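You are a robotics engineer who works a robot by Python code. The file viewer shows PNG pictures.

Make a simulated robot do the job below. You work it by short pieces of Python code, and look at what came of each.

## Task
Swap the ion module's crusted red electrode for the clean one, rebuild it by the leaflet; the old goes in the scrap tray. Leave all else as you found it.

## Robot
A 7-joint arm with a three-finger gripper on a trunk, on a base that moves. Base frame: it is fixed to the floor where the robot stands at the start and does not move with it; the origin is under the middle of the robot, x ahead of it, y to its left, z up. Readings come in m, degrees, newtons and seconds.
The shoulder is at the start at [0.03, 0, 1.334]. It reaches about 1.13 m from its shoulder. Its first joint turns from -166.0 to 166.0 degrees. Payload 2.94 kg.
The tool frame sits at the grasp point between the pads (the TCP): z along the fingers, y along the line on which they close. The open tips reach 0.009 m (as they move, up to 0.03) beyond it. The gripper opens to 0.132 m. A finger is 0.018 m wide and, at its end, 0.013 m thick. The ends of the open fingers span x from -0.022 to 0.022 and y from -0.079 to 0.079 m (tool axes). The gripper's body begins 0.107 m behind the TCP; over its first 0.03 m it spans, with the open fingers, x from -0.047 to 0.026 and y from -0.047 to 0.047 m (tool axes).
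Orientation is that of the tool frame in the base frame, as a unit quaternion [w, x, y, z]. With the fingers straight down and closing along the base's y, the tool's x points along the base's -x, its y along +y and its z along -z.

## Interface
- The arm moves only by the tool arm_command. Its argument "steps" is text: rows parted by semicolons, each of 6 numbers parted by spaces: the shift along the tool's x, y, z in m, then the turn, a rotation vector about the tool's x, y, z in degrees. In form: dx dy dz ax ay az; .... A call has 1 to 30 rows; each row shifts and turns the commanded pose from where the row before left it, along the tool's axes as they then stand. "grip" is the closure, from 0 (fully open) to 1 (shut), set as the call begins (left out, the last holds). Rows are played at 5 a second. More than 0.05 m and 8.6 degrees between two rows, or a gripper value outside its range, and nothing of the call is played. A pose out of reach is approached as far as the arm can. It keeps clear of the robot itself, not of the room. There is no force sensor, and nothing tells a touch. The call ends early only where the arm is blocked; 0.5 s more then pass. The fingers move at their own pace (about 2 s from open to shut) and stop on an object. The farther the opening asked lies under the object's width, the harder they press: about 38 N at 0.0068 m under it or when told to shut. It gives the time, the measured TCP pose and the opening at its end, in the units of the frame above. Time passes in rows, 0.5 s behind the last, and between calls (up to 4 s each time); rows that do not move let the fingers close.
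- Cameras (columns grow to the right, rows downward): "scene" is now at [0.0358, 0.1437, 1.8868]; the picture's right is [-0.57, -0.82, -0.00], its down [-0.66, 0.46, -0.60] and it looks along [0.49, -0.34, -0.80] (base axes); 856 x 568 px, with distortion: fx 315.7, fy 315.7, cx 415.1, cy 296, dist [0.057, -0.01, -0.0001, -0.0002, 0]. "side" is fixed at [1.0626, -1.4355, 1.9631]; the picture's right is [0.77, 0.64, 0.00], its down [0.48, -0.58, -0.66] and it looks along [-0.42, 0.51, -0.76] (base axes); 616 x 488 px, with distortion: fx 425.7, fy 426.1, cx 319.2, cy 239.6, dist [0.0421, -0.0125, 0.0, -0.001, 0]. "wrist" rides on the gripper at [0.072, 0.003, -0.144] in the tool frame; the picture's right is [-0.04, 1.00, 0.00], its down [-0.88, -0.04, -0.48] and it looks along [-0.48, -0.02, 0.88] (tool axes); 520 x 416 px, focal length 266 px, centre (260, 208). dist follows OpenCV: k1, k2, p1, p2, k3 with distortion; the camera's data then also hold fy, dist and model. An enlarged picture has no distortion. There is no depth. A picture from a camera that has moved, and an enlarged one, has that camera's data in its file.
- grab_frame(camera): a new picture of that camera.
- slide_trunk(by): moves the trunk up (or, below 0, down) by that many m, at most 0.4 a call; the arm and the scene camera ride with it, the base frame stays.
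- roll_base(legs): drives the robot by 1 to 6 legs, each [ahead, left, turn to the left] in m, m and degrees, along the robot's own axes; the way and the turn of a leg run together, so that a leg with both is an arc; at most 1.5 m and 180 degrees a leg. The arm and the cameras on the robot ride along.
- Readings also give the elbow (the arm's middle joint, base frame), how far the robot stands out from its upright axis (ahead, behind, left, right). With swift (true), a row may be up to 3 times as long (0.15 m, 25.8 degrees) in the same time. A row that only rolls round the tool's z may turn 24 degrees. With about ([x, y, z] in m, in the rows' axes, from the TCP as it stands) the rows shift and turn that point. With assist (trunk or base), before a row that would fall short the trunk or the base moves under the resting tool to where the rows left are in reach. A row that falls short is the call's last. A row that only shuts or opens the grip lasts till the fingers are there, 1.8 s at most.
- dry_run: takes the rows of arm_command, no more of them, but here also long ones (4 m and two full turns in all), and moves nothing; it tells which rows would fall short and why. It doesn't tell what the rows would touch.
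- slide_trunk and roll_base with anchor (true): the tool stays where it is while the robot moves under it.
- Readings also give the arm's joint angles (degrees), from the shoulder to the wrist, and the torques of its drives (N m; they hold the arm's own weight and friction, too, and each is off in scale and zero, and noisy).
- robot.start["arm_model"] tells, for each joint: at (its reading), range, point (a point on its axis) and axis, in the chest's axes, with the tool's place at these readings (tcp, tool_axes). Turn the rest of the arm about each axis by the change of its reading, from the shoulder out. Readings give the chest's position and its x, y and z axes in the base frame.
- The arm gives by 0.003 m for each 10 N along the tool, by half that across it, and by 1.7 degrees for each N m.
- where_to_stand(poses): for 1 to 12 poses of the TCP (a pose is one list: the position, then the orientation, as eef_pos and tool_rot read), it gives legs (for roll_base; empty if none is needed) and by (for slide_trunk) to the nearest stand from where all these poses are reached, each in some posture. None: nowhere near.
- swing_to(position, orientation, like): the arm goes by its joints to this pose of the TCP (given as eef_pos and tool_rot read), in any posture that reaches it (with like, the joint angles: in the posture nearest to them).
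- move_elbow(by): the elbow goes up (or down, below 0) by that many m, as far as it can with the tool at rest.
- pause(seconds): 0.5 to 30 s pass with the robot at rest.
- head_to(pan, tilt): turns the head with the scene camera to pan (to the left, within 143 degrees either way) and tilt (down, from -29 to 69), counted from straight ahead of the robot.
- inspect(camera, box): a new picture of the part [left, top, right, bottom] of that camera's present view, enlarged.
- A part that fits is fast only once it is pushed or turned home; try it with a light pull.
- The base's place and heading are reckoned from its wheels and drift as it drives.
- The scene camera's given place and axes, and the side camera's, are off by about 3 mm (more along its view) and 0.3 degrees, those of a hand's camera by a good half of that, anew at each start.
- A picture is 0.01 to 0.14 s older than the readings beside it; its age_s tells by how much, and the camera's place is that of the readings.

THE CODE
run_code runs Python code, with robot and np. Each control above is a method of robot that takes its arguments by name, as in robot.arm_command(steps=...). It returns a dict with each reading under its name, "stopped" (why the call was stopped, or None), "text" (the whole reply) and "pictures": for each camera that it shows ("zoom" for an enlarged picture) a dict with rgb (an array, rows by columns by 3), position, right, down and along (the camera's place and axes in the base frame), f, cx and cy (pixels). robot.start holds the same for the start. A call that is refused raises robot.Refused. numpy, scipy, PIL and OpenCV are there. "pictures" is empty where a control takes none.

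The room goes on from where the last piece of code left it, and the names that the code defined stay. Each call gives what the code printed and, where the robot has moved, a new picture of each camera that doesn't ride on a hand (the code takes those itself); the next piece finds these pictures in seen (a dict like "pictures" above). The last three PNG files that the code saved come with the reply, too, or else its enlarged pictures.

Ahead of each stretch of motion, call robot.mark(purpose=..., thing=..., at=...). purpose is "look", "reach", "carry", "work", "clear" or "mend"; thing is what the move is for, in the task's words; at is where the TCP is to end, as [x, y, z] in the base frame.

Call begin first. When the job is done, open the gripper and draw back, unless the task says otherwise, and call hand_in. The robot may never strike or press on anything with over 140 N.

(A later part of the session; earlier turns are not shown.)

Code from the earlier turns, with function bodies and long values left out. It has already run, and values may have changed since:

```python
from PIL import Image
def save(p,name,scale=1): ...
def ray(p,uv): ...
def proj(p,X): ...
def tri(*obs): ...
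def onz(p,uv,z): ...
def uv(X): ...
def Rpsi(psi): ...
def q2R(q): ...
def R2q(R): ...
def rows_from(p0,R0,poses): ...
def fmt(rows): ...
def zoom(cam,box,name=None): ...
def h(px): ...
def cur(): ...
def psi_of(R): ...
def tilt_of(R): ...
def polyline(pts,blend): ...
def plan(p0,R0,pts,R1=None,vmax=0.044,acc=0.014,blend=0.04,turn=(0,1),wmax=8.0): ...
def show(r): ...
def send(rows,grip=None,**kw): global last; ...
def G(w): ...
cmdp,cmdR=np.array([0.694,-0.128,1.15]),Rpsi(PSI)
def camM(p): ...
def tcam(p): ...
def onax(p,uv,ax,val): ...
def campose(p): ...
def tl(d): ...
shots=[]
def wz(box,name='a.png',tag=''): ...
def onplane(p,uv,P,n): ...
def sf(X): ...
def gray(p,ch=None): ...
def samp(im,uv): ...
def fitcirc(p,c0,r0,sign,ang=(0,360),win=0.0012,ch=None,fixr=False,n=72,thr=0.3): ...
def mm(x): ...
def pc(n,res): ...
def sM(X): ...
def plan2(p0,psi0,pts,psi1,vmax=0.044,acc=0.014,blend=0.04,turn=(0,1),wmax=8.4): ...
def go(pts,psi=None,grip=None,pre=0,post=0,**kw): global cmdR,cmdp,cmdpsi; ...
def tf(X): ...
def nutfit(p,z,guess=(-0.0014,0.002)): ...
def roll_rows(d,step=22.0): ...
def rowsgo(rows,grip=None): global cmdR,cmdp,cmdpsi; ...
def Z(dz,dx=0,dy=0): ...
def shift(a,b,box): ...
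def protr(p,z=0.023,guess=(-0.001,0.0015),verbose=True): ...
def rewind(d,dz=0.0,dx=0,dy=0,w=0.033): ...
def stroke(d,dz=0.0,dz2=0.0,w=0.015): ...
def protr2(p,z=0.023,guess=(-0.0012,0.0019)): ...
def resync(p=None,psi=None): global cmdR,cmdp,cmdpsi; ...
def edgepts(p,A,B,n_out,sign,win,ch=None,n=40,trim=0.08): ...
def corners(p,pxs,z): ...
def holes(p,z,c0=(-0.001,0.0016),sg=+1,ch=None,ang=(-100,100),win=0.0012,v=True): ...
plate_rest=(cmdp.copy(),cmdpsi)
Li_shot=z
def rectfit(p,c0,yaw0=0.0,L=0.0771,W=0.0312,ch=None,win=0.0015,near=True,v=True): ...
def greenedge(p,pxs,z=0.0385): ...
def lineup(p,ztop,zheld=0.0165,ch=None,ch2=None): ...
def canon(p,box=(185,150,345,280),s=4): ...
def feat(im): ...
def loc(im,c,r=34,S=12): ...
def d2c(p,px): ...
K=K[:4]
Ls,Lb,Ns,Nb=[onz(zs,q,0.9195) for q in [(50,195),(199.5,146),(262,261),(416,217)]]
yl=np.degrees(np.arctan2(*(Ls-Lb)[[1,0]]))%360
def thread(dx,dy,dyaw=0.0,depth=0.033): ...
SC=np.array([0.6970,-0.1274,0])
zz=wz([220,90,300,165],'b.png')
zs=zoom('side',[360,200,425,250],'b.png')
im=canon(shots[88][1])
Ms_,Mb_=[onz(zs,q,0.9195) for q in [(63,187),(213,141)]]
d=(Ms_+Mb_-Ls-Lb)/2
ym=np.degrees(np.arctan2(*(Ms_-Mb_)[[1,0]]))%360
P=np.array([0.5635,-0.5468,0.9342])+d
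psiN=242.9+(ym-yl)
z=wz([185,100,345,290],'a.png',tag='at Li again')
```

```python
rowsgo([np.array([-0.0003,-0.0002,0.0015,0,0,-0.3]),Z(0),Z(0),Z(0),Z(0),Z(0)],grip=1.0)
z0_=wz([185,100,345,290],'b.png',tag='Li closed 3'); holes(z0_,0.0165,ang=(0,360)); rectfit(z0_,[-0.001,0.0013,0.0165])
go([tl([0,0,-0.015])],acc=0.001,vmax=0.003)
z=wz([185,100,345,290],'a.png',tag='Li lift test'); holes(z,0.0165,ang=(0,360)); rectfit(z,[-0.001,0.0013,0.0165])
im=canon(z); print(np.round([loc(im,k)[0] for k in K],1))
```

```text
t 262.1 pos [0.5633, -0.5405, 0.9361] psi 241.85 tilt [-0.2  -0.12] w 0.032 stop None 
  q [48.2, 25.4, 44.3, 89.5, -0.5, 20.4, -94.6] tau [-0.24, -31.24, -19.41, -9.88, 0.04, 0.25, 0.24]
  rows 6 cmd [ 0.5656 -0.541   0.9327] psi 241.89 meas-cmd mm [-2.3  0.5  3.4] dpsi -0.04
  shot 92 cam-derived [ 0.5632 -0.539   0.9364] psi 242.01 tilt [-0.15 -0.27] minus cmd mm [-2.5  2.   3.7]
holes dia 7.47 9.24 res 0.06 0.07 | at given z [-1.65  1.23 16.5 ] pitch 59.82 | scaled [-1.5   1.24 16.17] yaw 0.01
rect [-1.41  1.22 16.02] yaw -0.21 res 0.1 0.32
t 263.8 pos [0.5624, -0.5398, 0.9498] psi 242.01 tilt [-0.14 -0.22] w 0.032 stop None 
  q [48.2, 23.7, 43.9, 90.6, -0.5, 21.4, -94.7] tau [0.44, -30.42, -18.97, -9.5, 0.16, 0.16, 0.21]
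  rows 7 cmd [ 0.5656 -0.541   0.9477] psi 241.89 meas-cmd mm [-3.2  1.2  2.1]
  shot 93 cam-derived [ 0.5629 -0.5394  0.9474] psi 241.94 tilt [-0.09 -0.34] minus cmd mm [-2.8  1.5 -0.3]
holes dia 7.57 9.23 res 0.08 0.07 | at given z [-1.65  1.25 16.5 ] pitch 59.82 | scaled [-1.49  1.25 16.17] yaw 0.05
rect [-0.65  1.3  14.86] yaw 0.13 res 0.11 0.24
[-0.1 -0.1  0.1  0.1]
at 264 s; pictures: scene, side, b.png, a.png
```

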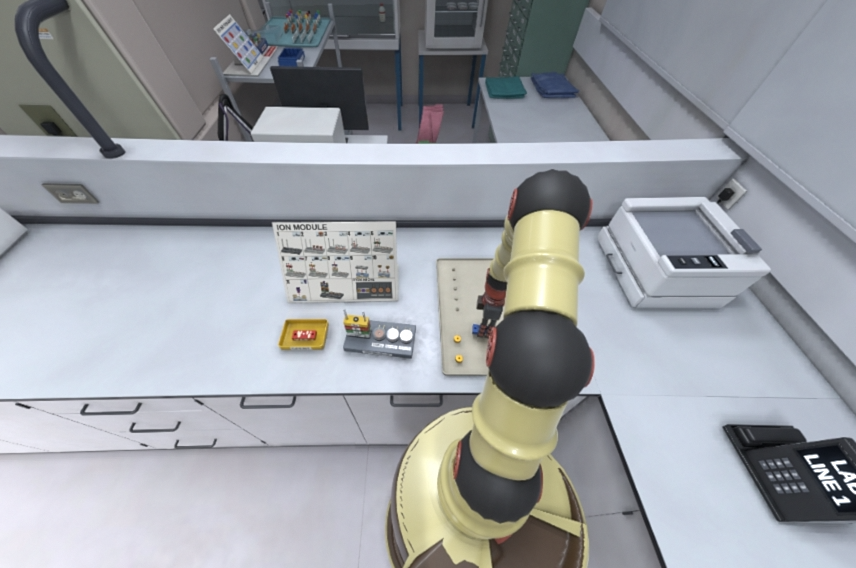

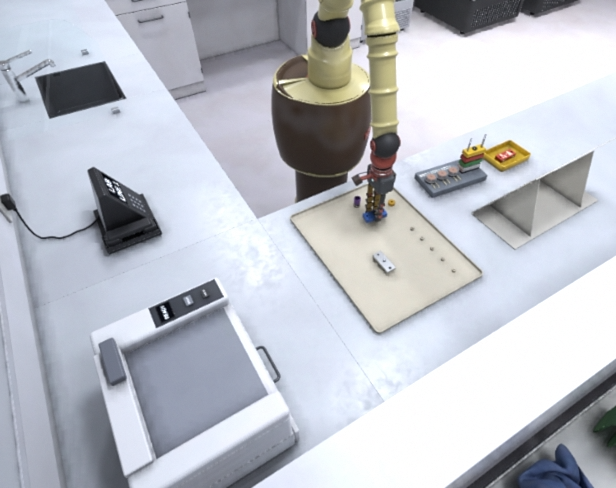

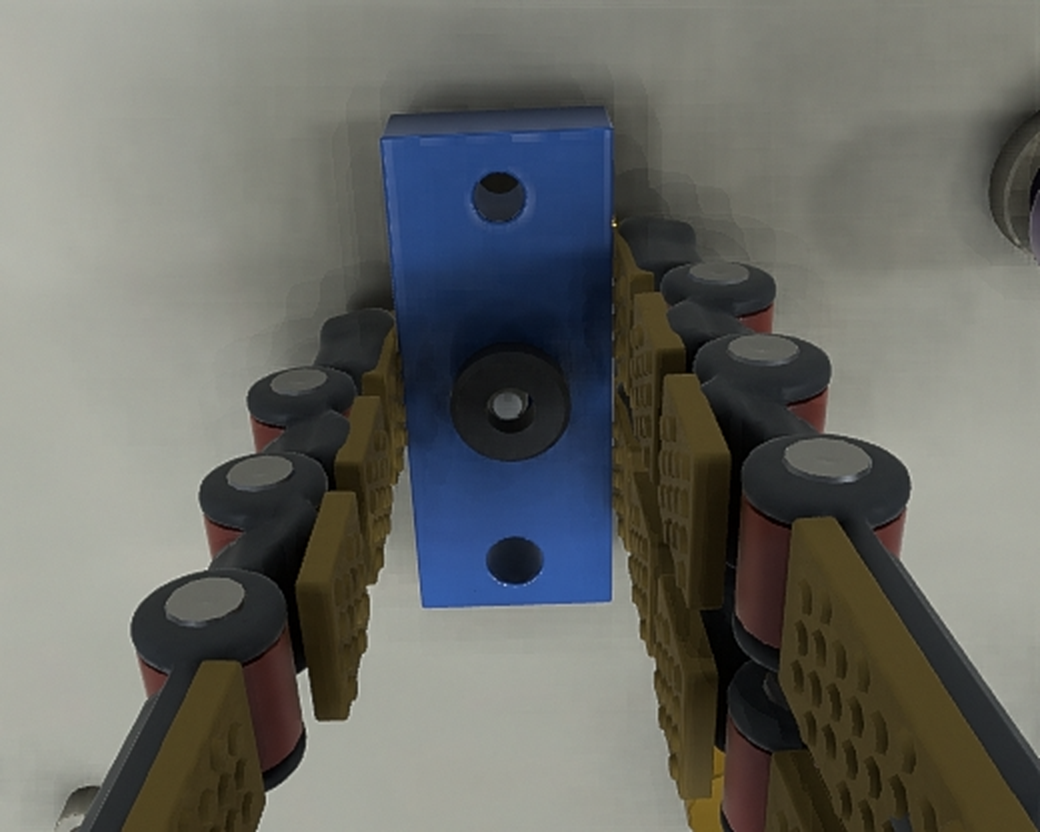

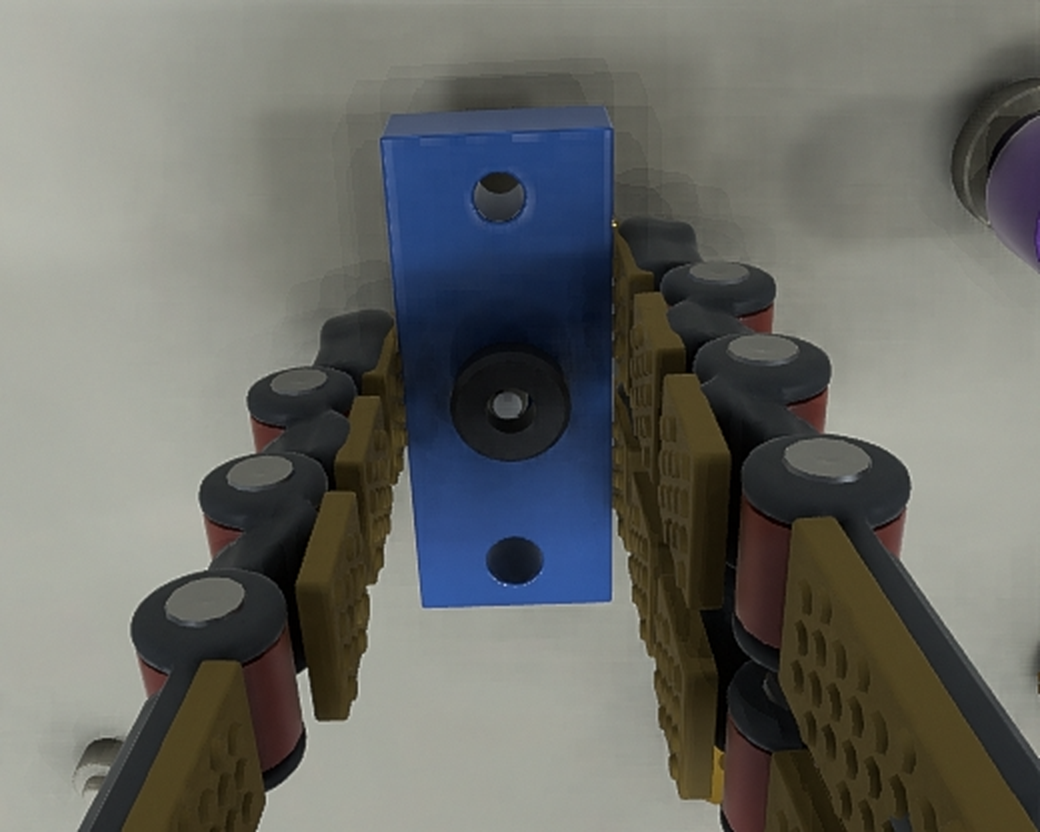

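```python
SC=np.array([0.6973,-0.1281,0])
robot.mark(purpose='carry',thing='blue Li electrode',at=list(SC+[0,0,1.056]))
go([tl([0,0,-0.035]),[0.66,-0.245,1.125],SC+[0,0,1.128],SC+[0,0,1.108]],psi=243.1,turn=(0.02,0.97),blend=0.05,acc=0.005,vmax=0.034)
z=wz([185,60,345,290],'a.png',tag='Li above rods'); holes(z,0.0165,ang=(0,360)); rectfit(z,[-0.001,0.0013,0.0165])
zz=wz([220,90,300,165],'b.png')
lineup(zz,1.108-1.0183,0.0162,ch=(1,1,0))
```

```text
t 269.1 pos [0.6941, -0.1267, 1.1104] psi 242.93 tilt [ 0.12 -0.2 ] w 0.032 stop None 
  q [1.4, 16.7, 33.5, 88.2, -0.2, 41.2, -49.2] tau [0.82, -31.16, -21.81, -16.09, 0.04, 0.23, 0.14]
  rows 21 cmd [ 0.6973 -0.1281  1.108 ] psi 243.10 meas-cmd mm [-3.2  1.4  2.4]
  shot 94 cam-derived [ 0.694  -0.1244  1.1095] psi 242.96 tilt [ 0.08 -0.28] minus cmd mm [-3.3  3.7  1.5]
holes dia 7.61 9.02 res 0.06 0.11 | at given z [-1.5   1.24 16.5 ] pitch 60.28 | scaled [-0.79  1.26 14.96] yaw 0.03
rect [-1.06  1.14 15.36] yaw -0.17 res 0.1 0.35
  shot 95 cam-derived [ 0.694  -0.1244  1.1095] psi 242.96 tilt [ 0.08 -0.28] minus cmd mm [-3.3  3.7  1.5]
held hole c [28.46  1.31 16.2 ] dia 7.68 res 0.06
lower hole c [29.05  1.63 89.7 ] dia 7.63 res 0.09
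vertical in tool [-0.2119  0.1955]
rod at the tip [29.25  1.44] offset [0.79 0.13]
at 269 s; pictures: scene, side, a.png, b.png
```

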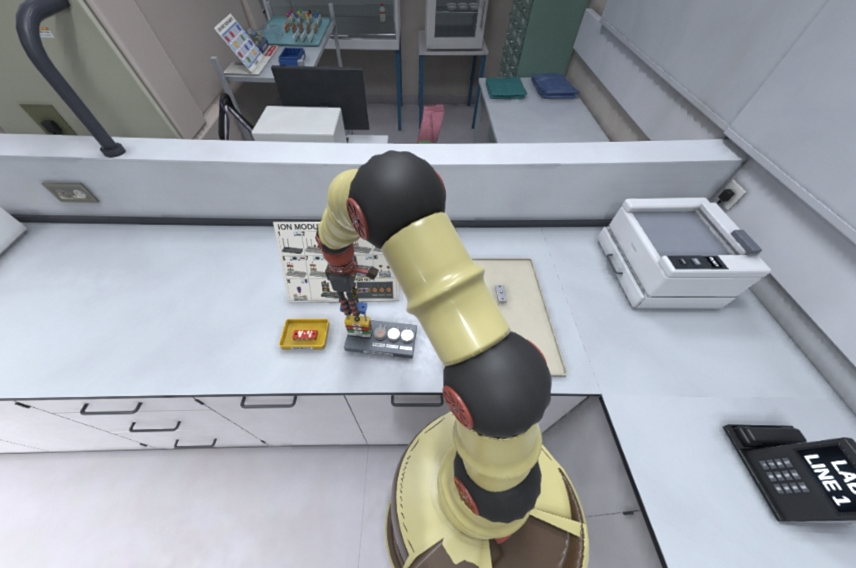

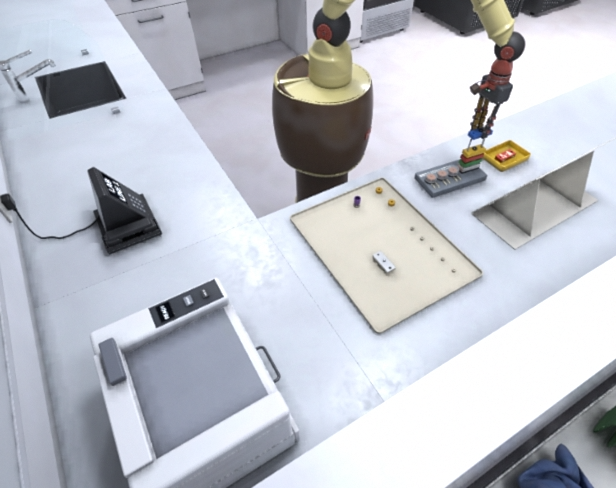

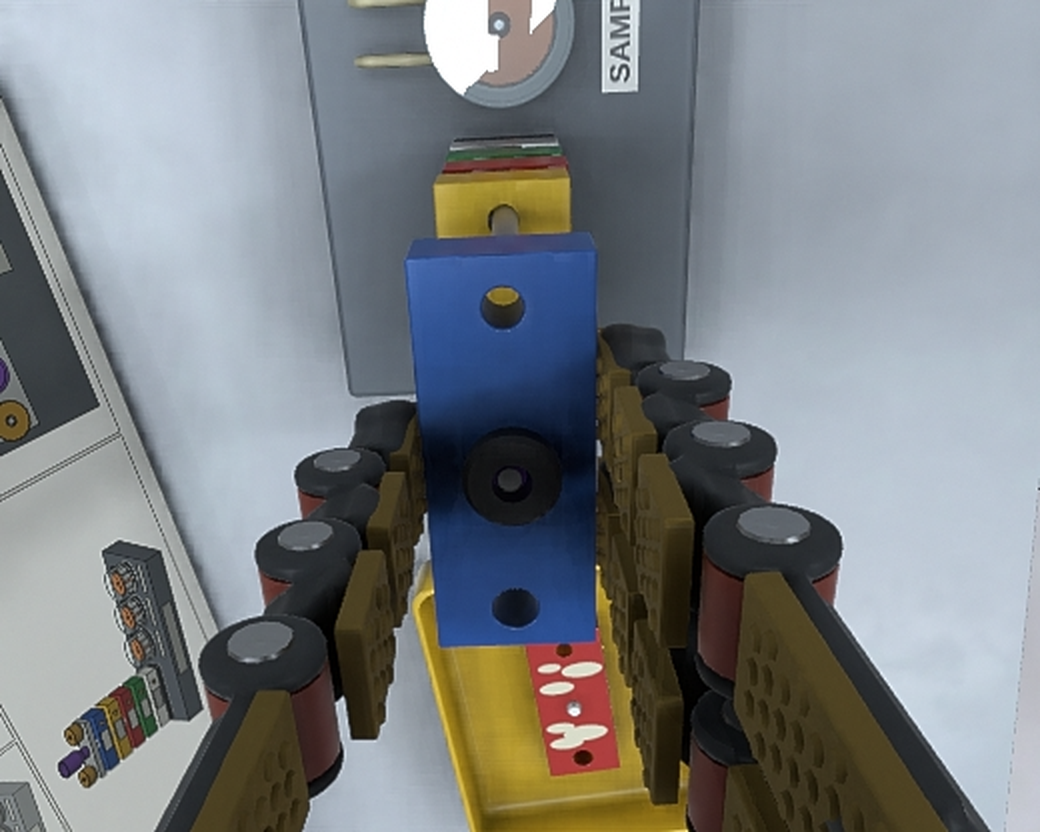

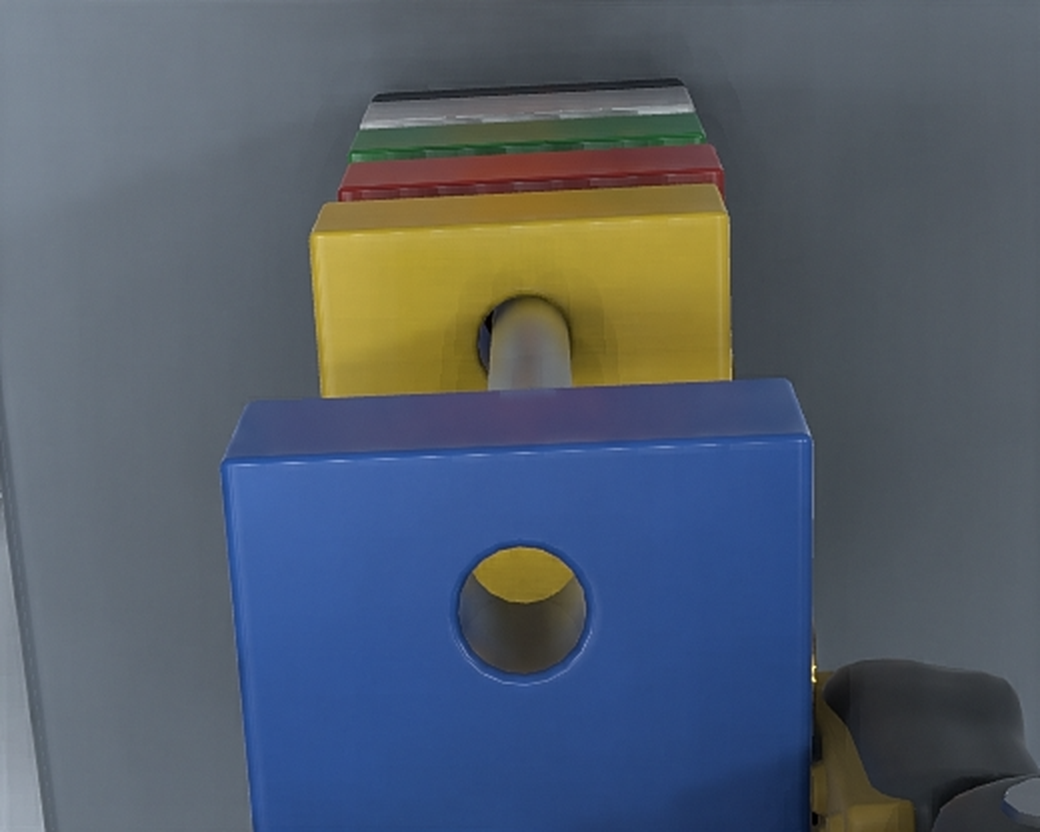

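```python
ok=thread(0.001,0.00035,-0.2)
z=wz([185,100,345,290],'b.png',tag='Li threaded'); c_,y_=rectfit(z,[-0.001,0.0013,0.0162])
if ok and abs(c_[2]-0.016)<0.003:
    go([tl([0,0,cmdp[2]-1.054])],acc=0.003,vmax=0.013)
    z=wz([185,100,345,290],'a.png',tag='Li seated'); rectfit(z,[-0.001,0.0013,0.0165]); holes(z,0.0165)
    im=np.concatenate([Li_shot['rgb'][:200,130:390],z['rgb'][:200,130:390]],1); Image.fromarray(im).resize((1560,600),Image.LANCZOS).save('c.png')
```

```text
t 271.3 pos [0.6934, -0.1266, 1.0769] psi 242.93 tilt [ 0.06 -0.1 ] w 0.032 stop None 
  q [1.6, 19.1, 35.0, 87.6, -0.1, 38.0, -49.5] tau [1.26, -31.43, -21.65, -15.43, -0.06, -0.16, 0.15]
  rows 9 cmd [ 0.6965 -0.1288  1.075 ] psi 243.30 meas-cmd mm [-3.1  2.2  1.9] dpsi -0.37
  shot 96 cam-derived [ 0.6929 -0.1253  1.0758] psi 242.97 tilt [ 0.06 -0.19] minus cmd mm [-3.6  3.5  0.8]
rect [-1.22  1.19 15.63] yaw -0.27 res 0.14 0.23
t 272.4 pos [0.6935, -0.1267, 1.0558] psi 242.93 tilt [ 0.06 -0.1 ] w 0.032 stop None 
  q [1.6, 20.7, 35.8, 87.0, -0.1, 36.2, -49.5] tau [1.6, -29.84, -21.21, -14.72, -0.22, -0.5, 0.28]
  rows 5 cmd [ 0.6965 -0.1288  1.054 ] psi 243.30 meas-cmd mm [-3.   2.1  1.8]
  shot 97 cam-derived [ 0.6923 -0.1247  1.0555] psi 243.16 tilt [-0.05 -0.29] minus cmd mm [-4.3  4.1  1.5]
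rect [-1.21  1.37 15.6 ] yaw 0.10 res 0.12 0.29
holes dia 7.9 9.61 res 0.05 0.09 | at given z [-1.84  1.34 16.5 ] pitch 59.91 | scaled [-1.58  1.35 15.93] yaw -0.08
at 272 s; pictures: scene, side, b.png, a.png, c.png
```

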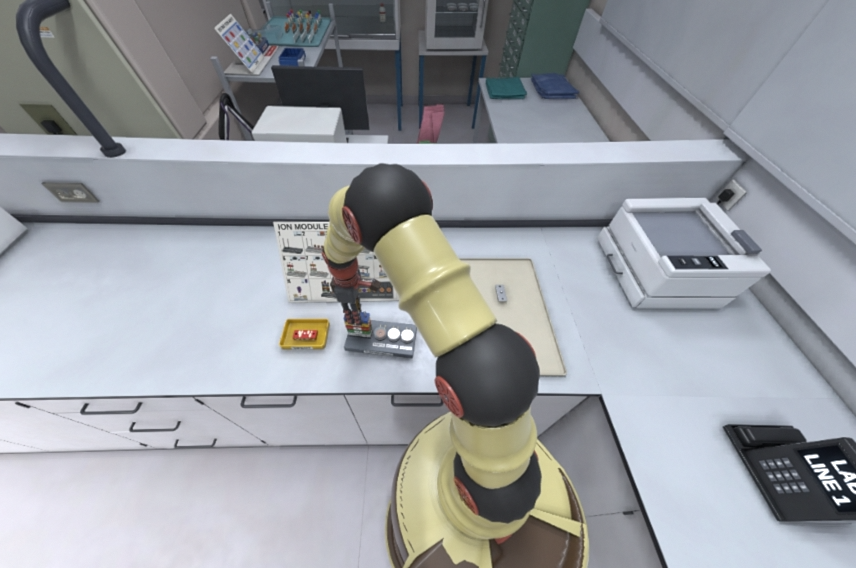

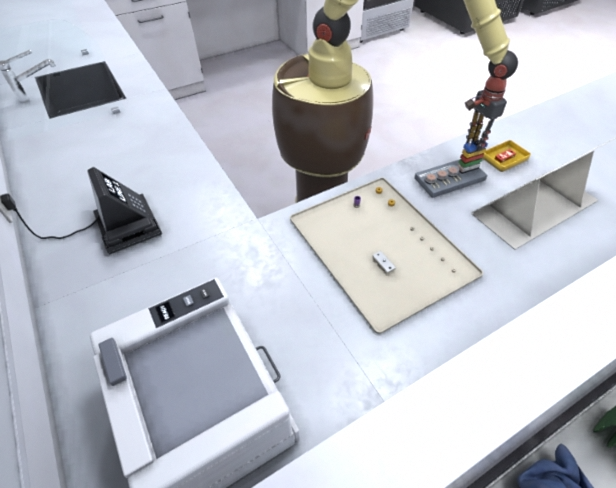

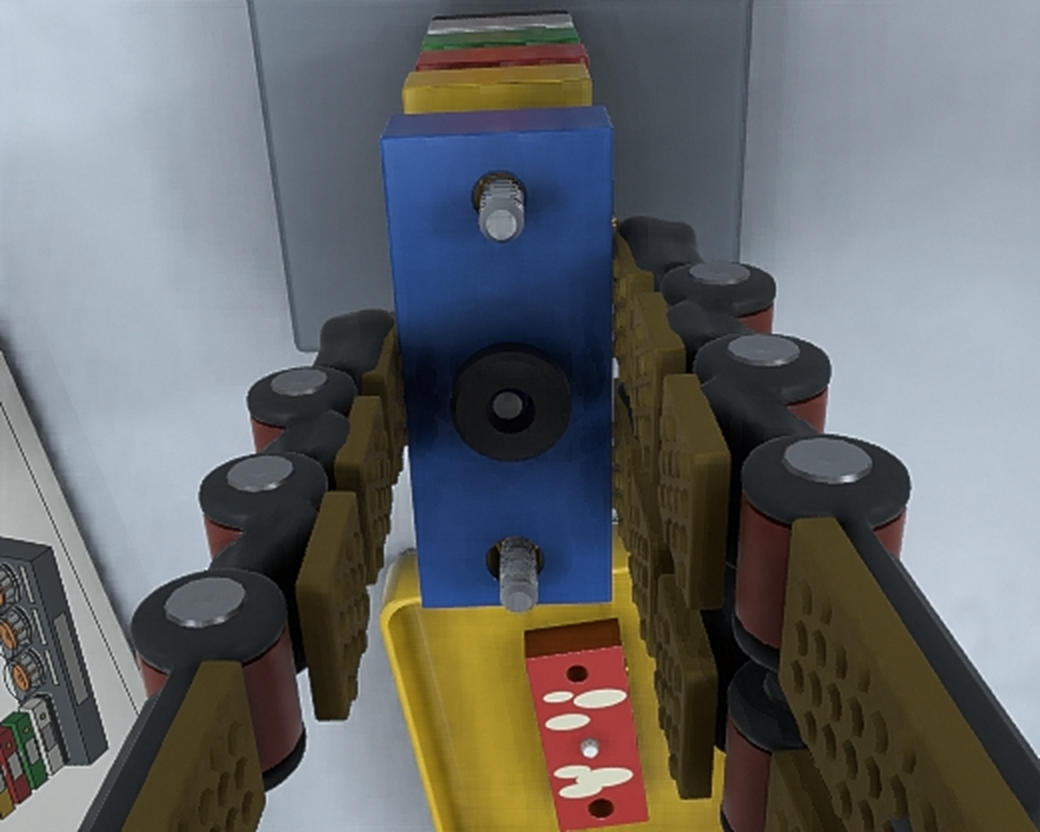

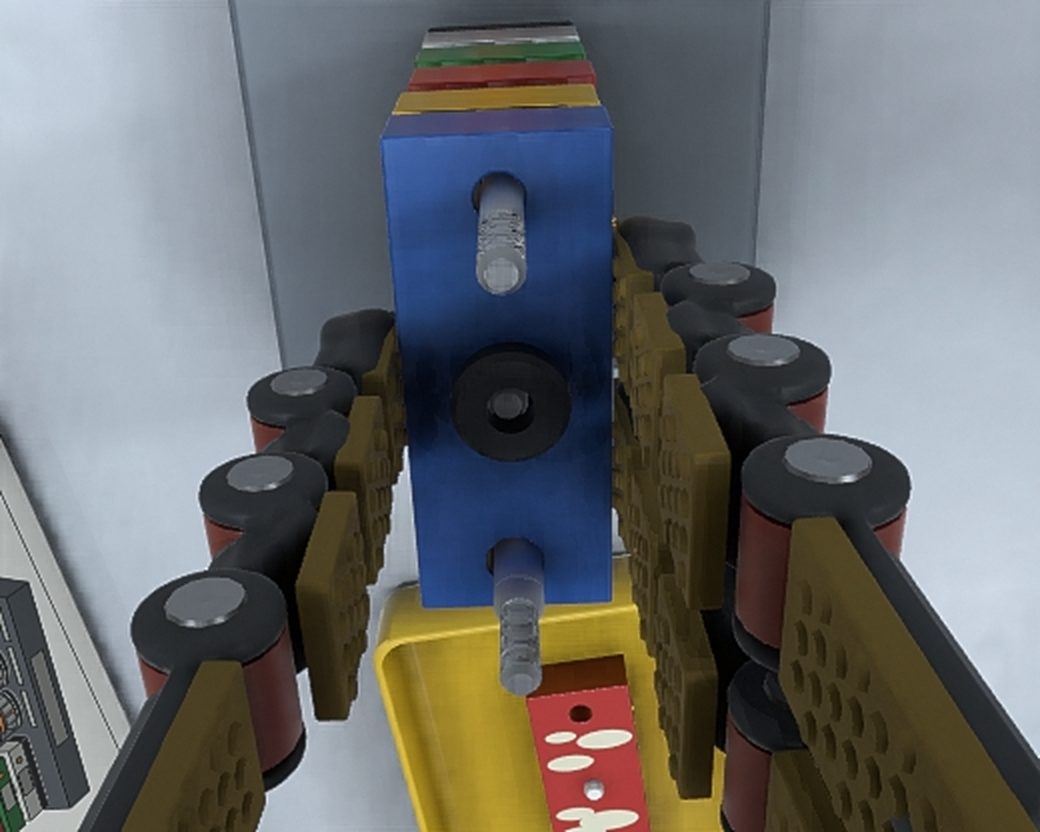

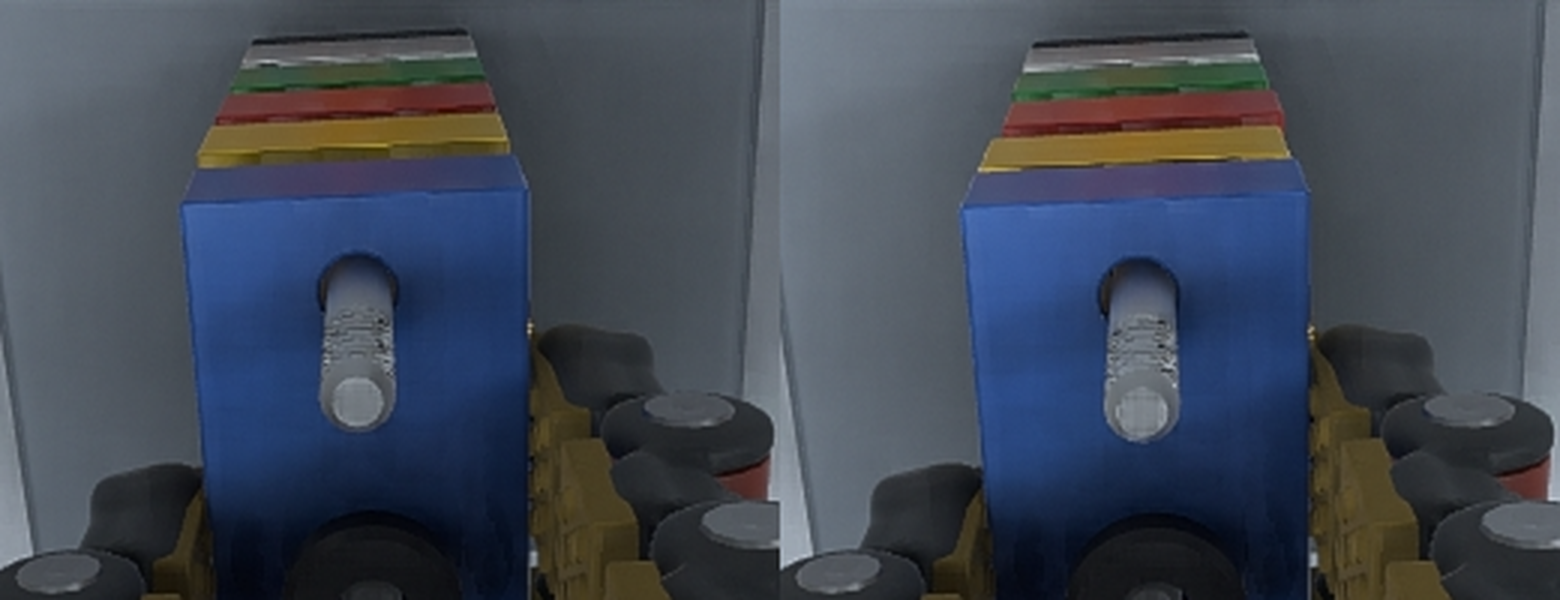

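```python
robot.mark(purpose='clear',thing='blue Li electrode',at=[cmdp[0],cmdp[1],1.12])
send([Z(0)],grip=G(0.046))
z=wz([185,100,345,290],'b.png',tag='Li seated released'); holes(z,0.0155)
P=plate_rest[0]+Rpsi(160.3)@[0,0.001,0.002]
robot.mark(purpose='reach',thing='top plate',at=list(P))
go([[cmdp[0],cmdp[1],1.135],[0.696,-0.22,1.13],P+[0,0,0.09],P],psi=160.3,turn=(0.1,0.96),blend=0.04,acc=0.009)
z=wz([185,100,345,290],'a.png',tag='at plate rest'); rectfit(z,[-0.001,0.001,0.0195],win=0.002); holes(z,0.0195,win=0.002)
zc=zoom('scene',[335,298,385,343],'c.png')
```

```text
t 273.2 pos [0.6942, -0.126, 1.0555] psi 242.93 tilt [ 0.06 -0.1 ] w 0.0462 stop None 
  q [1.5, 20.7, 35.9, 87.1, -0.2, 36.0, -49.4] tau [0.52, -30.94, -20.72, -13.91, 0.16, 0.12, 0.32]
  shot 98 cam-derived [ 0.694  -0.1266  1.0564] psi 243.11 tilt [-0.01 -0.28] minus cmd mm [-2.5  2.2  2.4]
holes dia 7.91 9.49 res 0.04 0.09 | at given z [-2.55  1.71 15.5 ] pitch 60.08 | scaled [-2.07  1.72 14.48] yaw -0.19
t 278.3 pos [0.6938, -0.6791, 0.9387] psi 160.19 tilt [-0.09  0.13] w 0.0458 stop None 
  q [51.9, 47.4, 29.6, 62.6, 0.0, 40.3, -17.1] tau [-0.92, -41.07, -23.6, -15.24, 0.17, 0.08, 0.18]
  rows 20 cmd [ 0.6965 -0.6806  0.938 ] psi 160.30 meas-cmd mm [-2.7  1.5  0.7]
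  shot 99 cam-derived [ 0.6926 -0.6776  0.9393] psi 160.18 tilt [-0.3  0.1] minus cmd mm [-3.9  3.   1.3]
rect [-2.65  1.74 18.69] yaw -0.35 res 0.12 0.42
holes dia 7.69 9.66 res 0.03 0.03 | at given z [-3.11  1.52 19.5 ] pitch 60.01 | scaled [-2.72  1.53 18.67] yaw -0.32
at 278 s; pictures: scene, side, b.png, a.png, c.png
```

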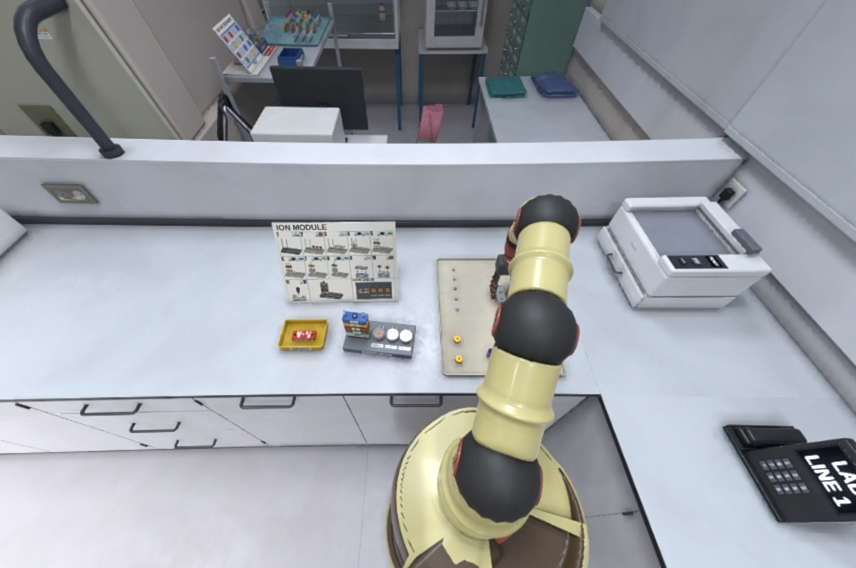

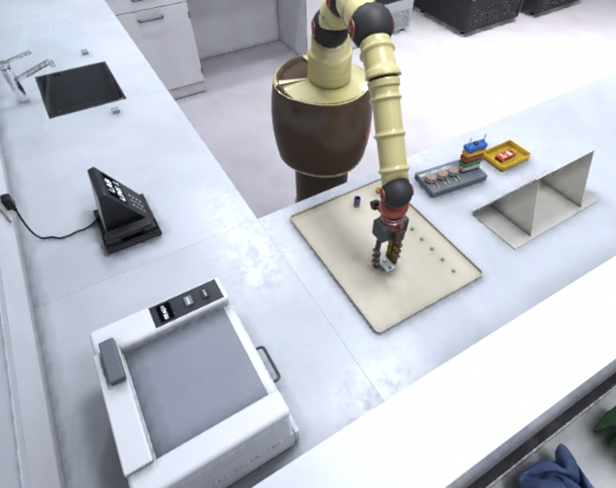

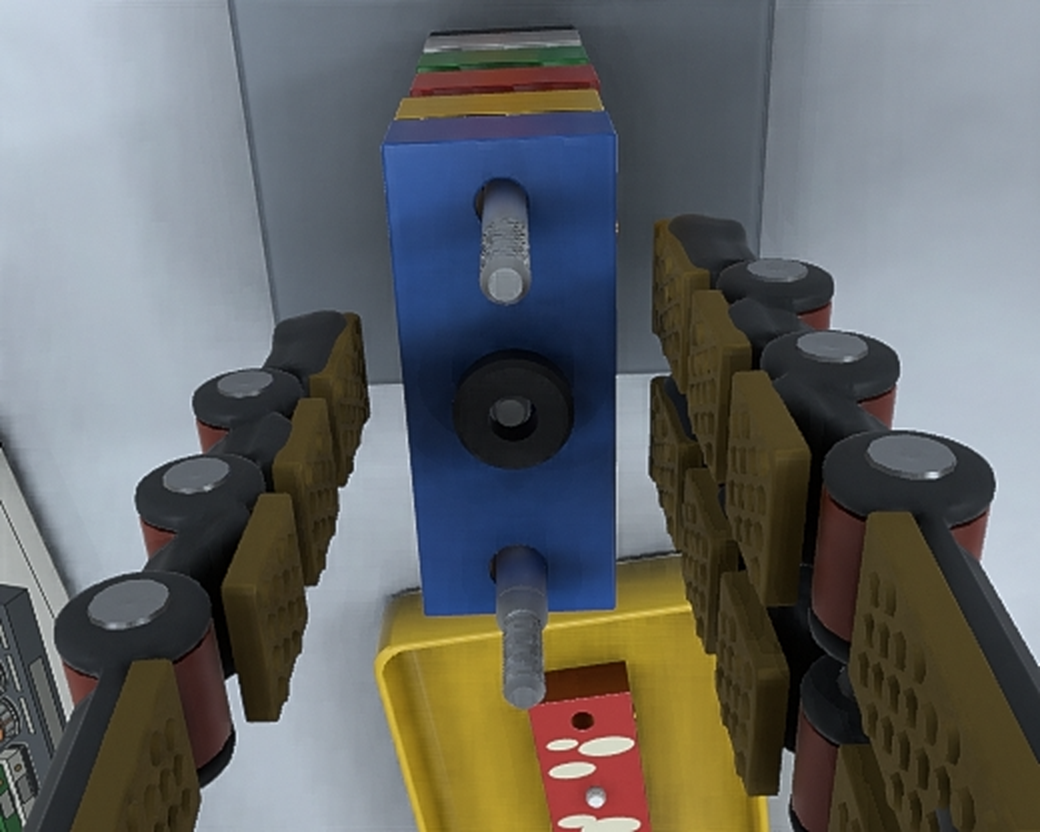

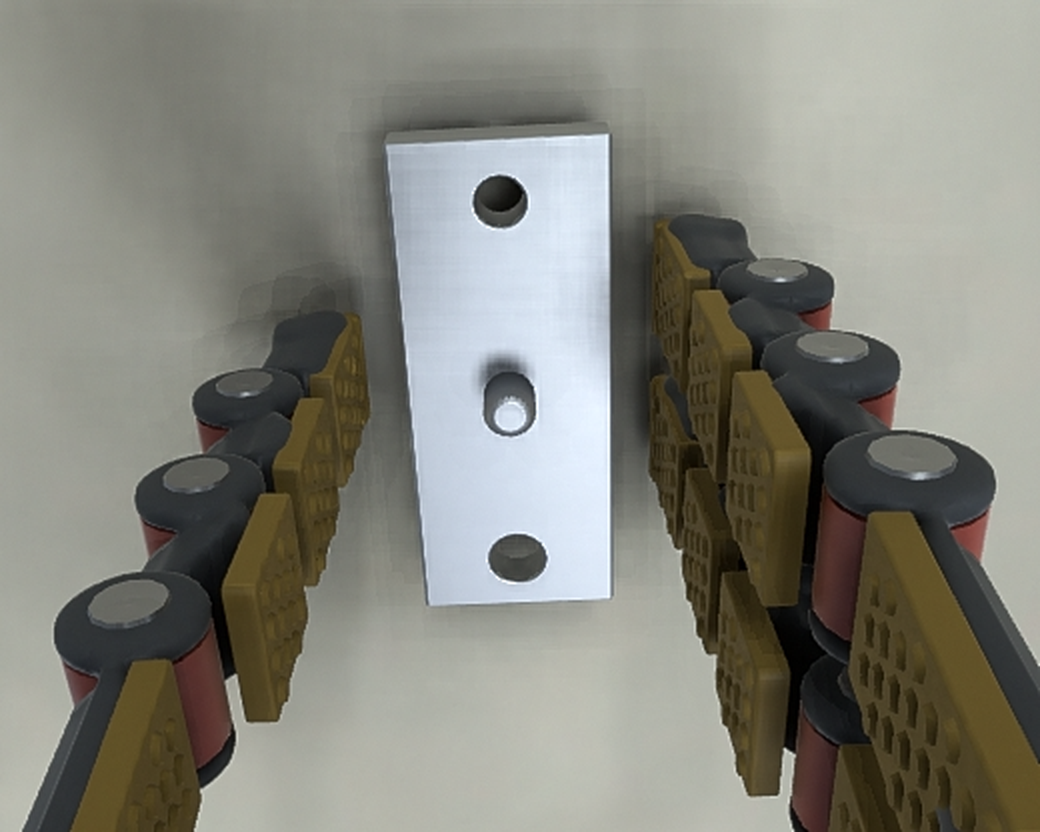

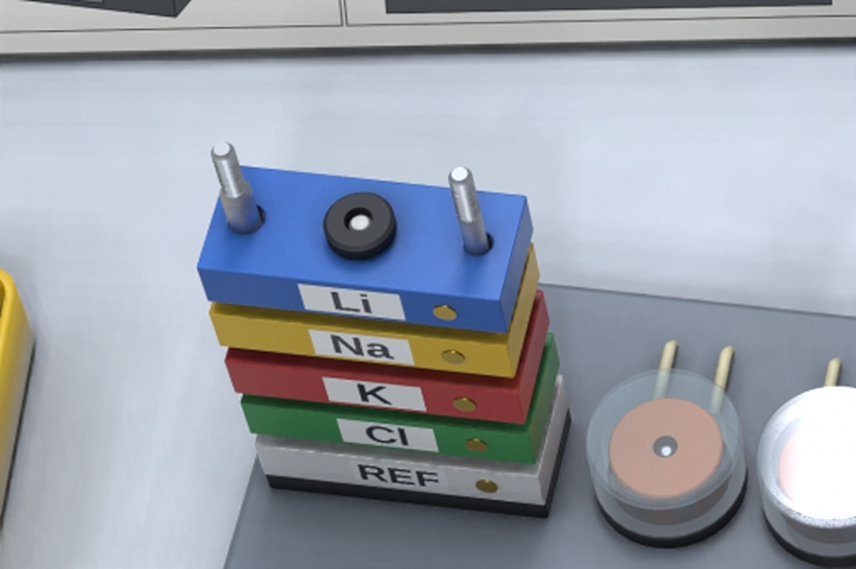

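```python
rowsgo([Z(0.0,-0.0016,0.0005),Z(0),Z(0),Z(0),Z(0),Z(0)],grip=1.0)
z0_=wz([185,100,345,290],'b.png',tag='plate closed 2'); holes(z0_,0.0187); rectfit(z0_,[-0.001,0.0013,0.0187])
go([tl([0,0,-0.015])],acc=0.001,vmax=0.003)
z=wz([185,100,345,290],'a.png',tag='plate lift test'); holes(z,0.0187); rectfit(z,[-0.001,0.0013,0.0187])
im=canon(z); print(np.round([loc(im,k)[0] for k in K],1))
```

```text
t 279.5 pos [0.6959, -0.6785, 0.9389] psi 160.19 tilt [0. 0.] w 0.0319 stop None 
  q [51.9, 47.4, 29.5, 62.5, 0.1, 40.2, -17.1] tau [-0.39, -40.8, -22.56, -13.52, 0.14, 0.39, 0.14]
  rows 6 cmd [ 0.6981 -0.6807  0.938 ] psi 160.30 meas-cmd mm [-2.2  2.2  0.9] dpsi -0.11
  shot 100 cam-derived [ 0.6946 -0.6763  0.9393] psi 160.27 tilt [-0.11  0.01] minus cmd mm [-3.5  4.4  1.3]
holes dia 7.69 9.71 res 0.05 0.04 | at given z [-1.76  1.36 18.7 ] pitch 59.55 | scaled [-1.95  1.35 19.11] yaw -0.12
rect [-1.91  1.18 19.25] yaw -0.11 res 0.1 0.37
t 281.3 pos [0.6945, -0.6792, 0.9538] psi 160.19 tilt [-0.09  0.13] w 0.0319 stop None 
  q [51.9, 45.9, 29.4, 63.4, 0.0, 41.1, -17.0] tau [-1.26, -42.18, -23.67, -15.56, 0.04, 0.15, 0.16]
  rows 7 cmd [ 0.6981 -0.6807  0.953 ] psi 160.30 meas-cmd mm [-3.6  1.5  0.8]
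  shot 101 cam-derived [ 0.6946 -0.6758  0.9534] psi 160.20 tilt [-0.1   0.03] minus cmd mm [-3.6  4.8  0.4]
holes dia 7.73 9.72 res 0.04 0.05 | at given z [-1.74  1.36 18.7 ] pitch 59.49 | scaled [-1.99  1.36 19.26] yaw -0.11
rect [-1.94  1.17 19.35] yaw -0.11 res 0.14 0.4
[-0.7 -0.8  0.7  0.9]
at 281 s; pictures: scene, side, b.png, a.png
```

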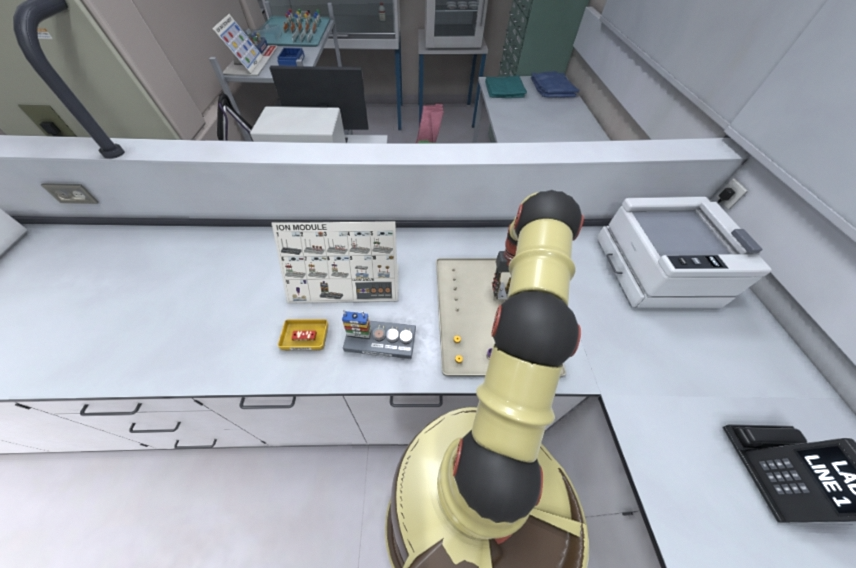

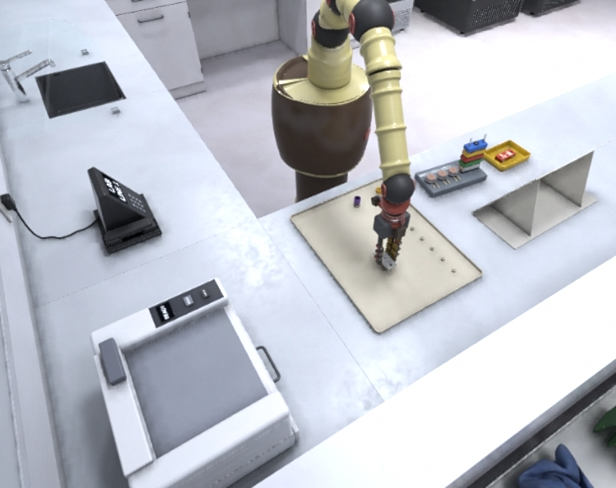

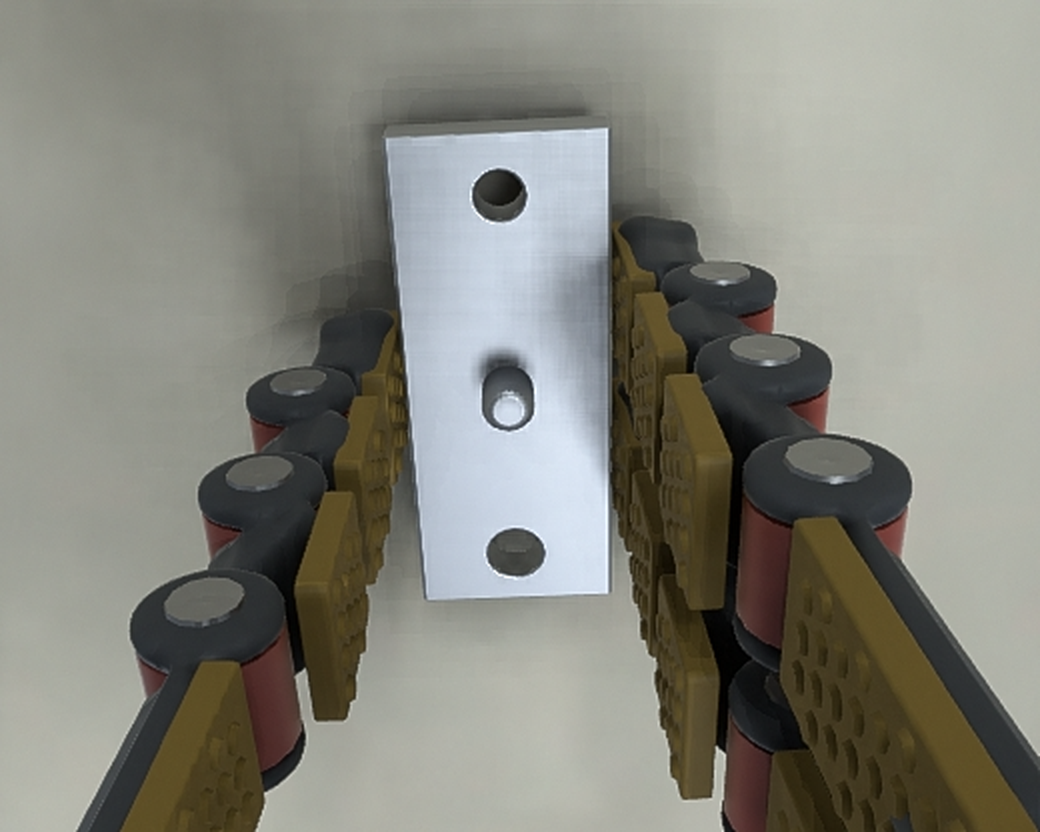

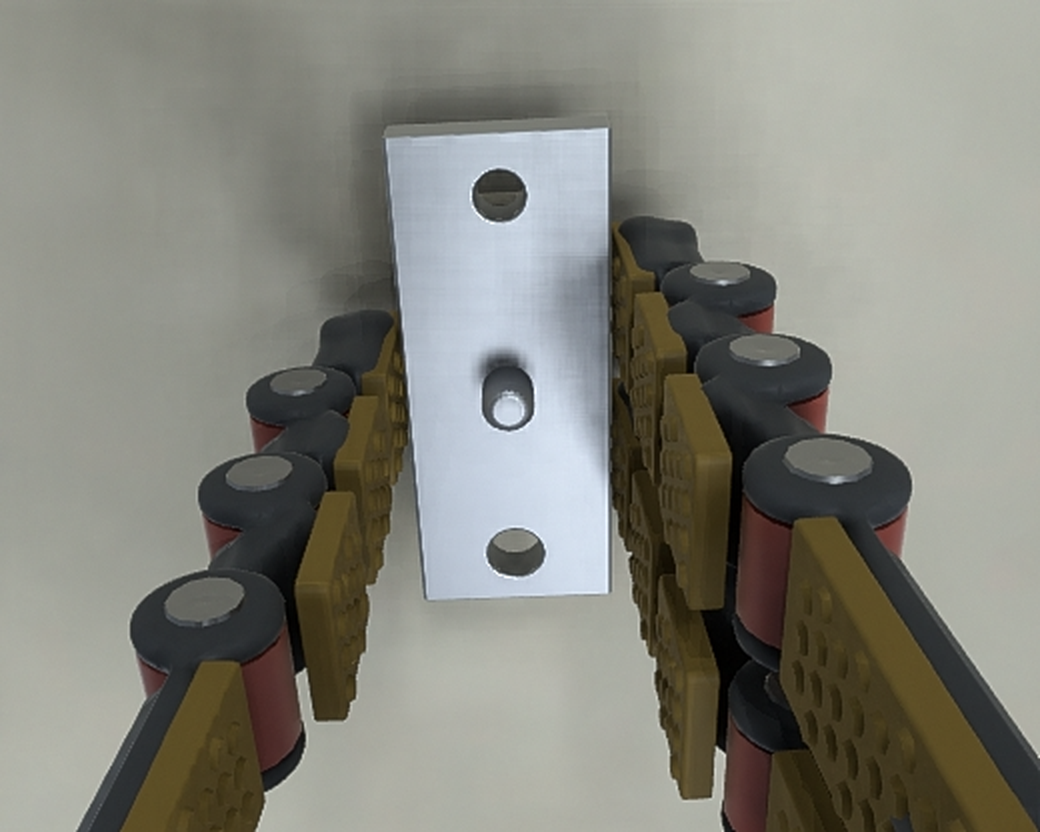

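```python
SC=np.array([0.6966,-0.1287,0])
robot.mark(purpose='carry',thing='top plate',at=list(SC+[0,0,1.072]))
go([tl([0,0,-0.035]),[0.695,-0.25,1.122],SC+[0,0,1.125],SC+[0,0,1.104]],psi=243.2,turn=(0.02,0.97),blend=0.05,acc=0.005,vmax=0.036)
z=wz([185,60,345,290],'a.png',tag='plate above rods'); c_,y_=holes(z,0.0195); rectfit(z,[-0.002,0.0013,0.0195])
zz=wz([220,90,300,165],'b.png')
lineup(zz,1.105-1.040,c_[2],ch=(0,0,1))
```

```text
t 287.3 pos [0.6949, -0.1263, 1.1038] psi 242.93 tilt [ 0.18 -0.29] w 0.0319 stop None 
  q [1.4, 16.9, 33.8, 88.2, -0.3, 40.7, -49.2] tau [0.56, -31.94, -22.32, -16.07, -0.07, 0.26, 0.2]
  rows 24 cmd [ 0.6966 -0.1287  1.104 ] psi 243.20 meas-cmd mm [-1.7  2.4 -0.2]
  shot 102 cam-derived [ 0.6937 -0.1261  1.1054] psi 243.04 tilt [ 0.02 -0.41] minus cmd mm [-2.9  2.6  1.4]
holes dia 7.69 9.48 res 0.05 0.15 | at given z [-1.7   1.32 19.5 ] pitch 59.35 | scaled [-2.14  1.31 20.48] yaw -0.11
rect [-1.95  1.31 19.43] yaw 0.08 res 0.08 0.24
  shot 103 cam-derived [ 0.6937 -0.1261  1.1054] psi 243.04 tilt [ 0.02 -0.41] minus cmd mm [-2.9  2.6  1.4]
held hole c [27.64  1.23 20.48] dia 7.83 res 0.03
lower hole c [28.25  1.46 65.  ] dia 8.03 res 0.06
vertical in tool [-0.3458  0.2012]
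rod at the tip [28.44  1.36] offset [0.8  0.13]
at 287 s; pictures: scene, side, a.png, b.png
```

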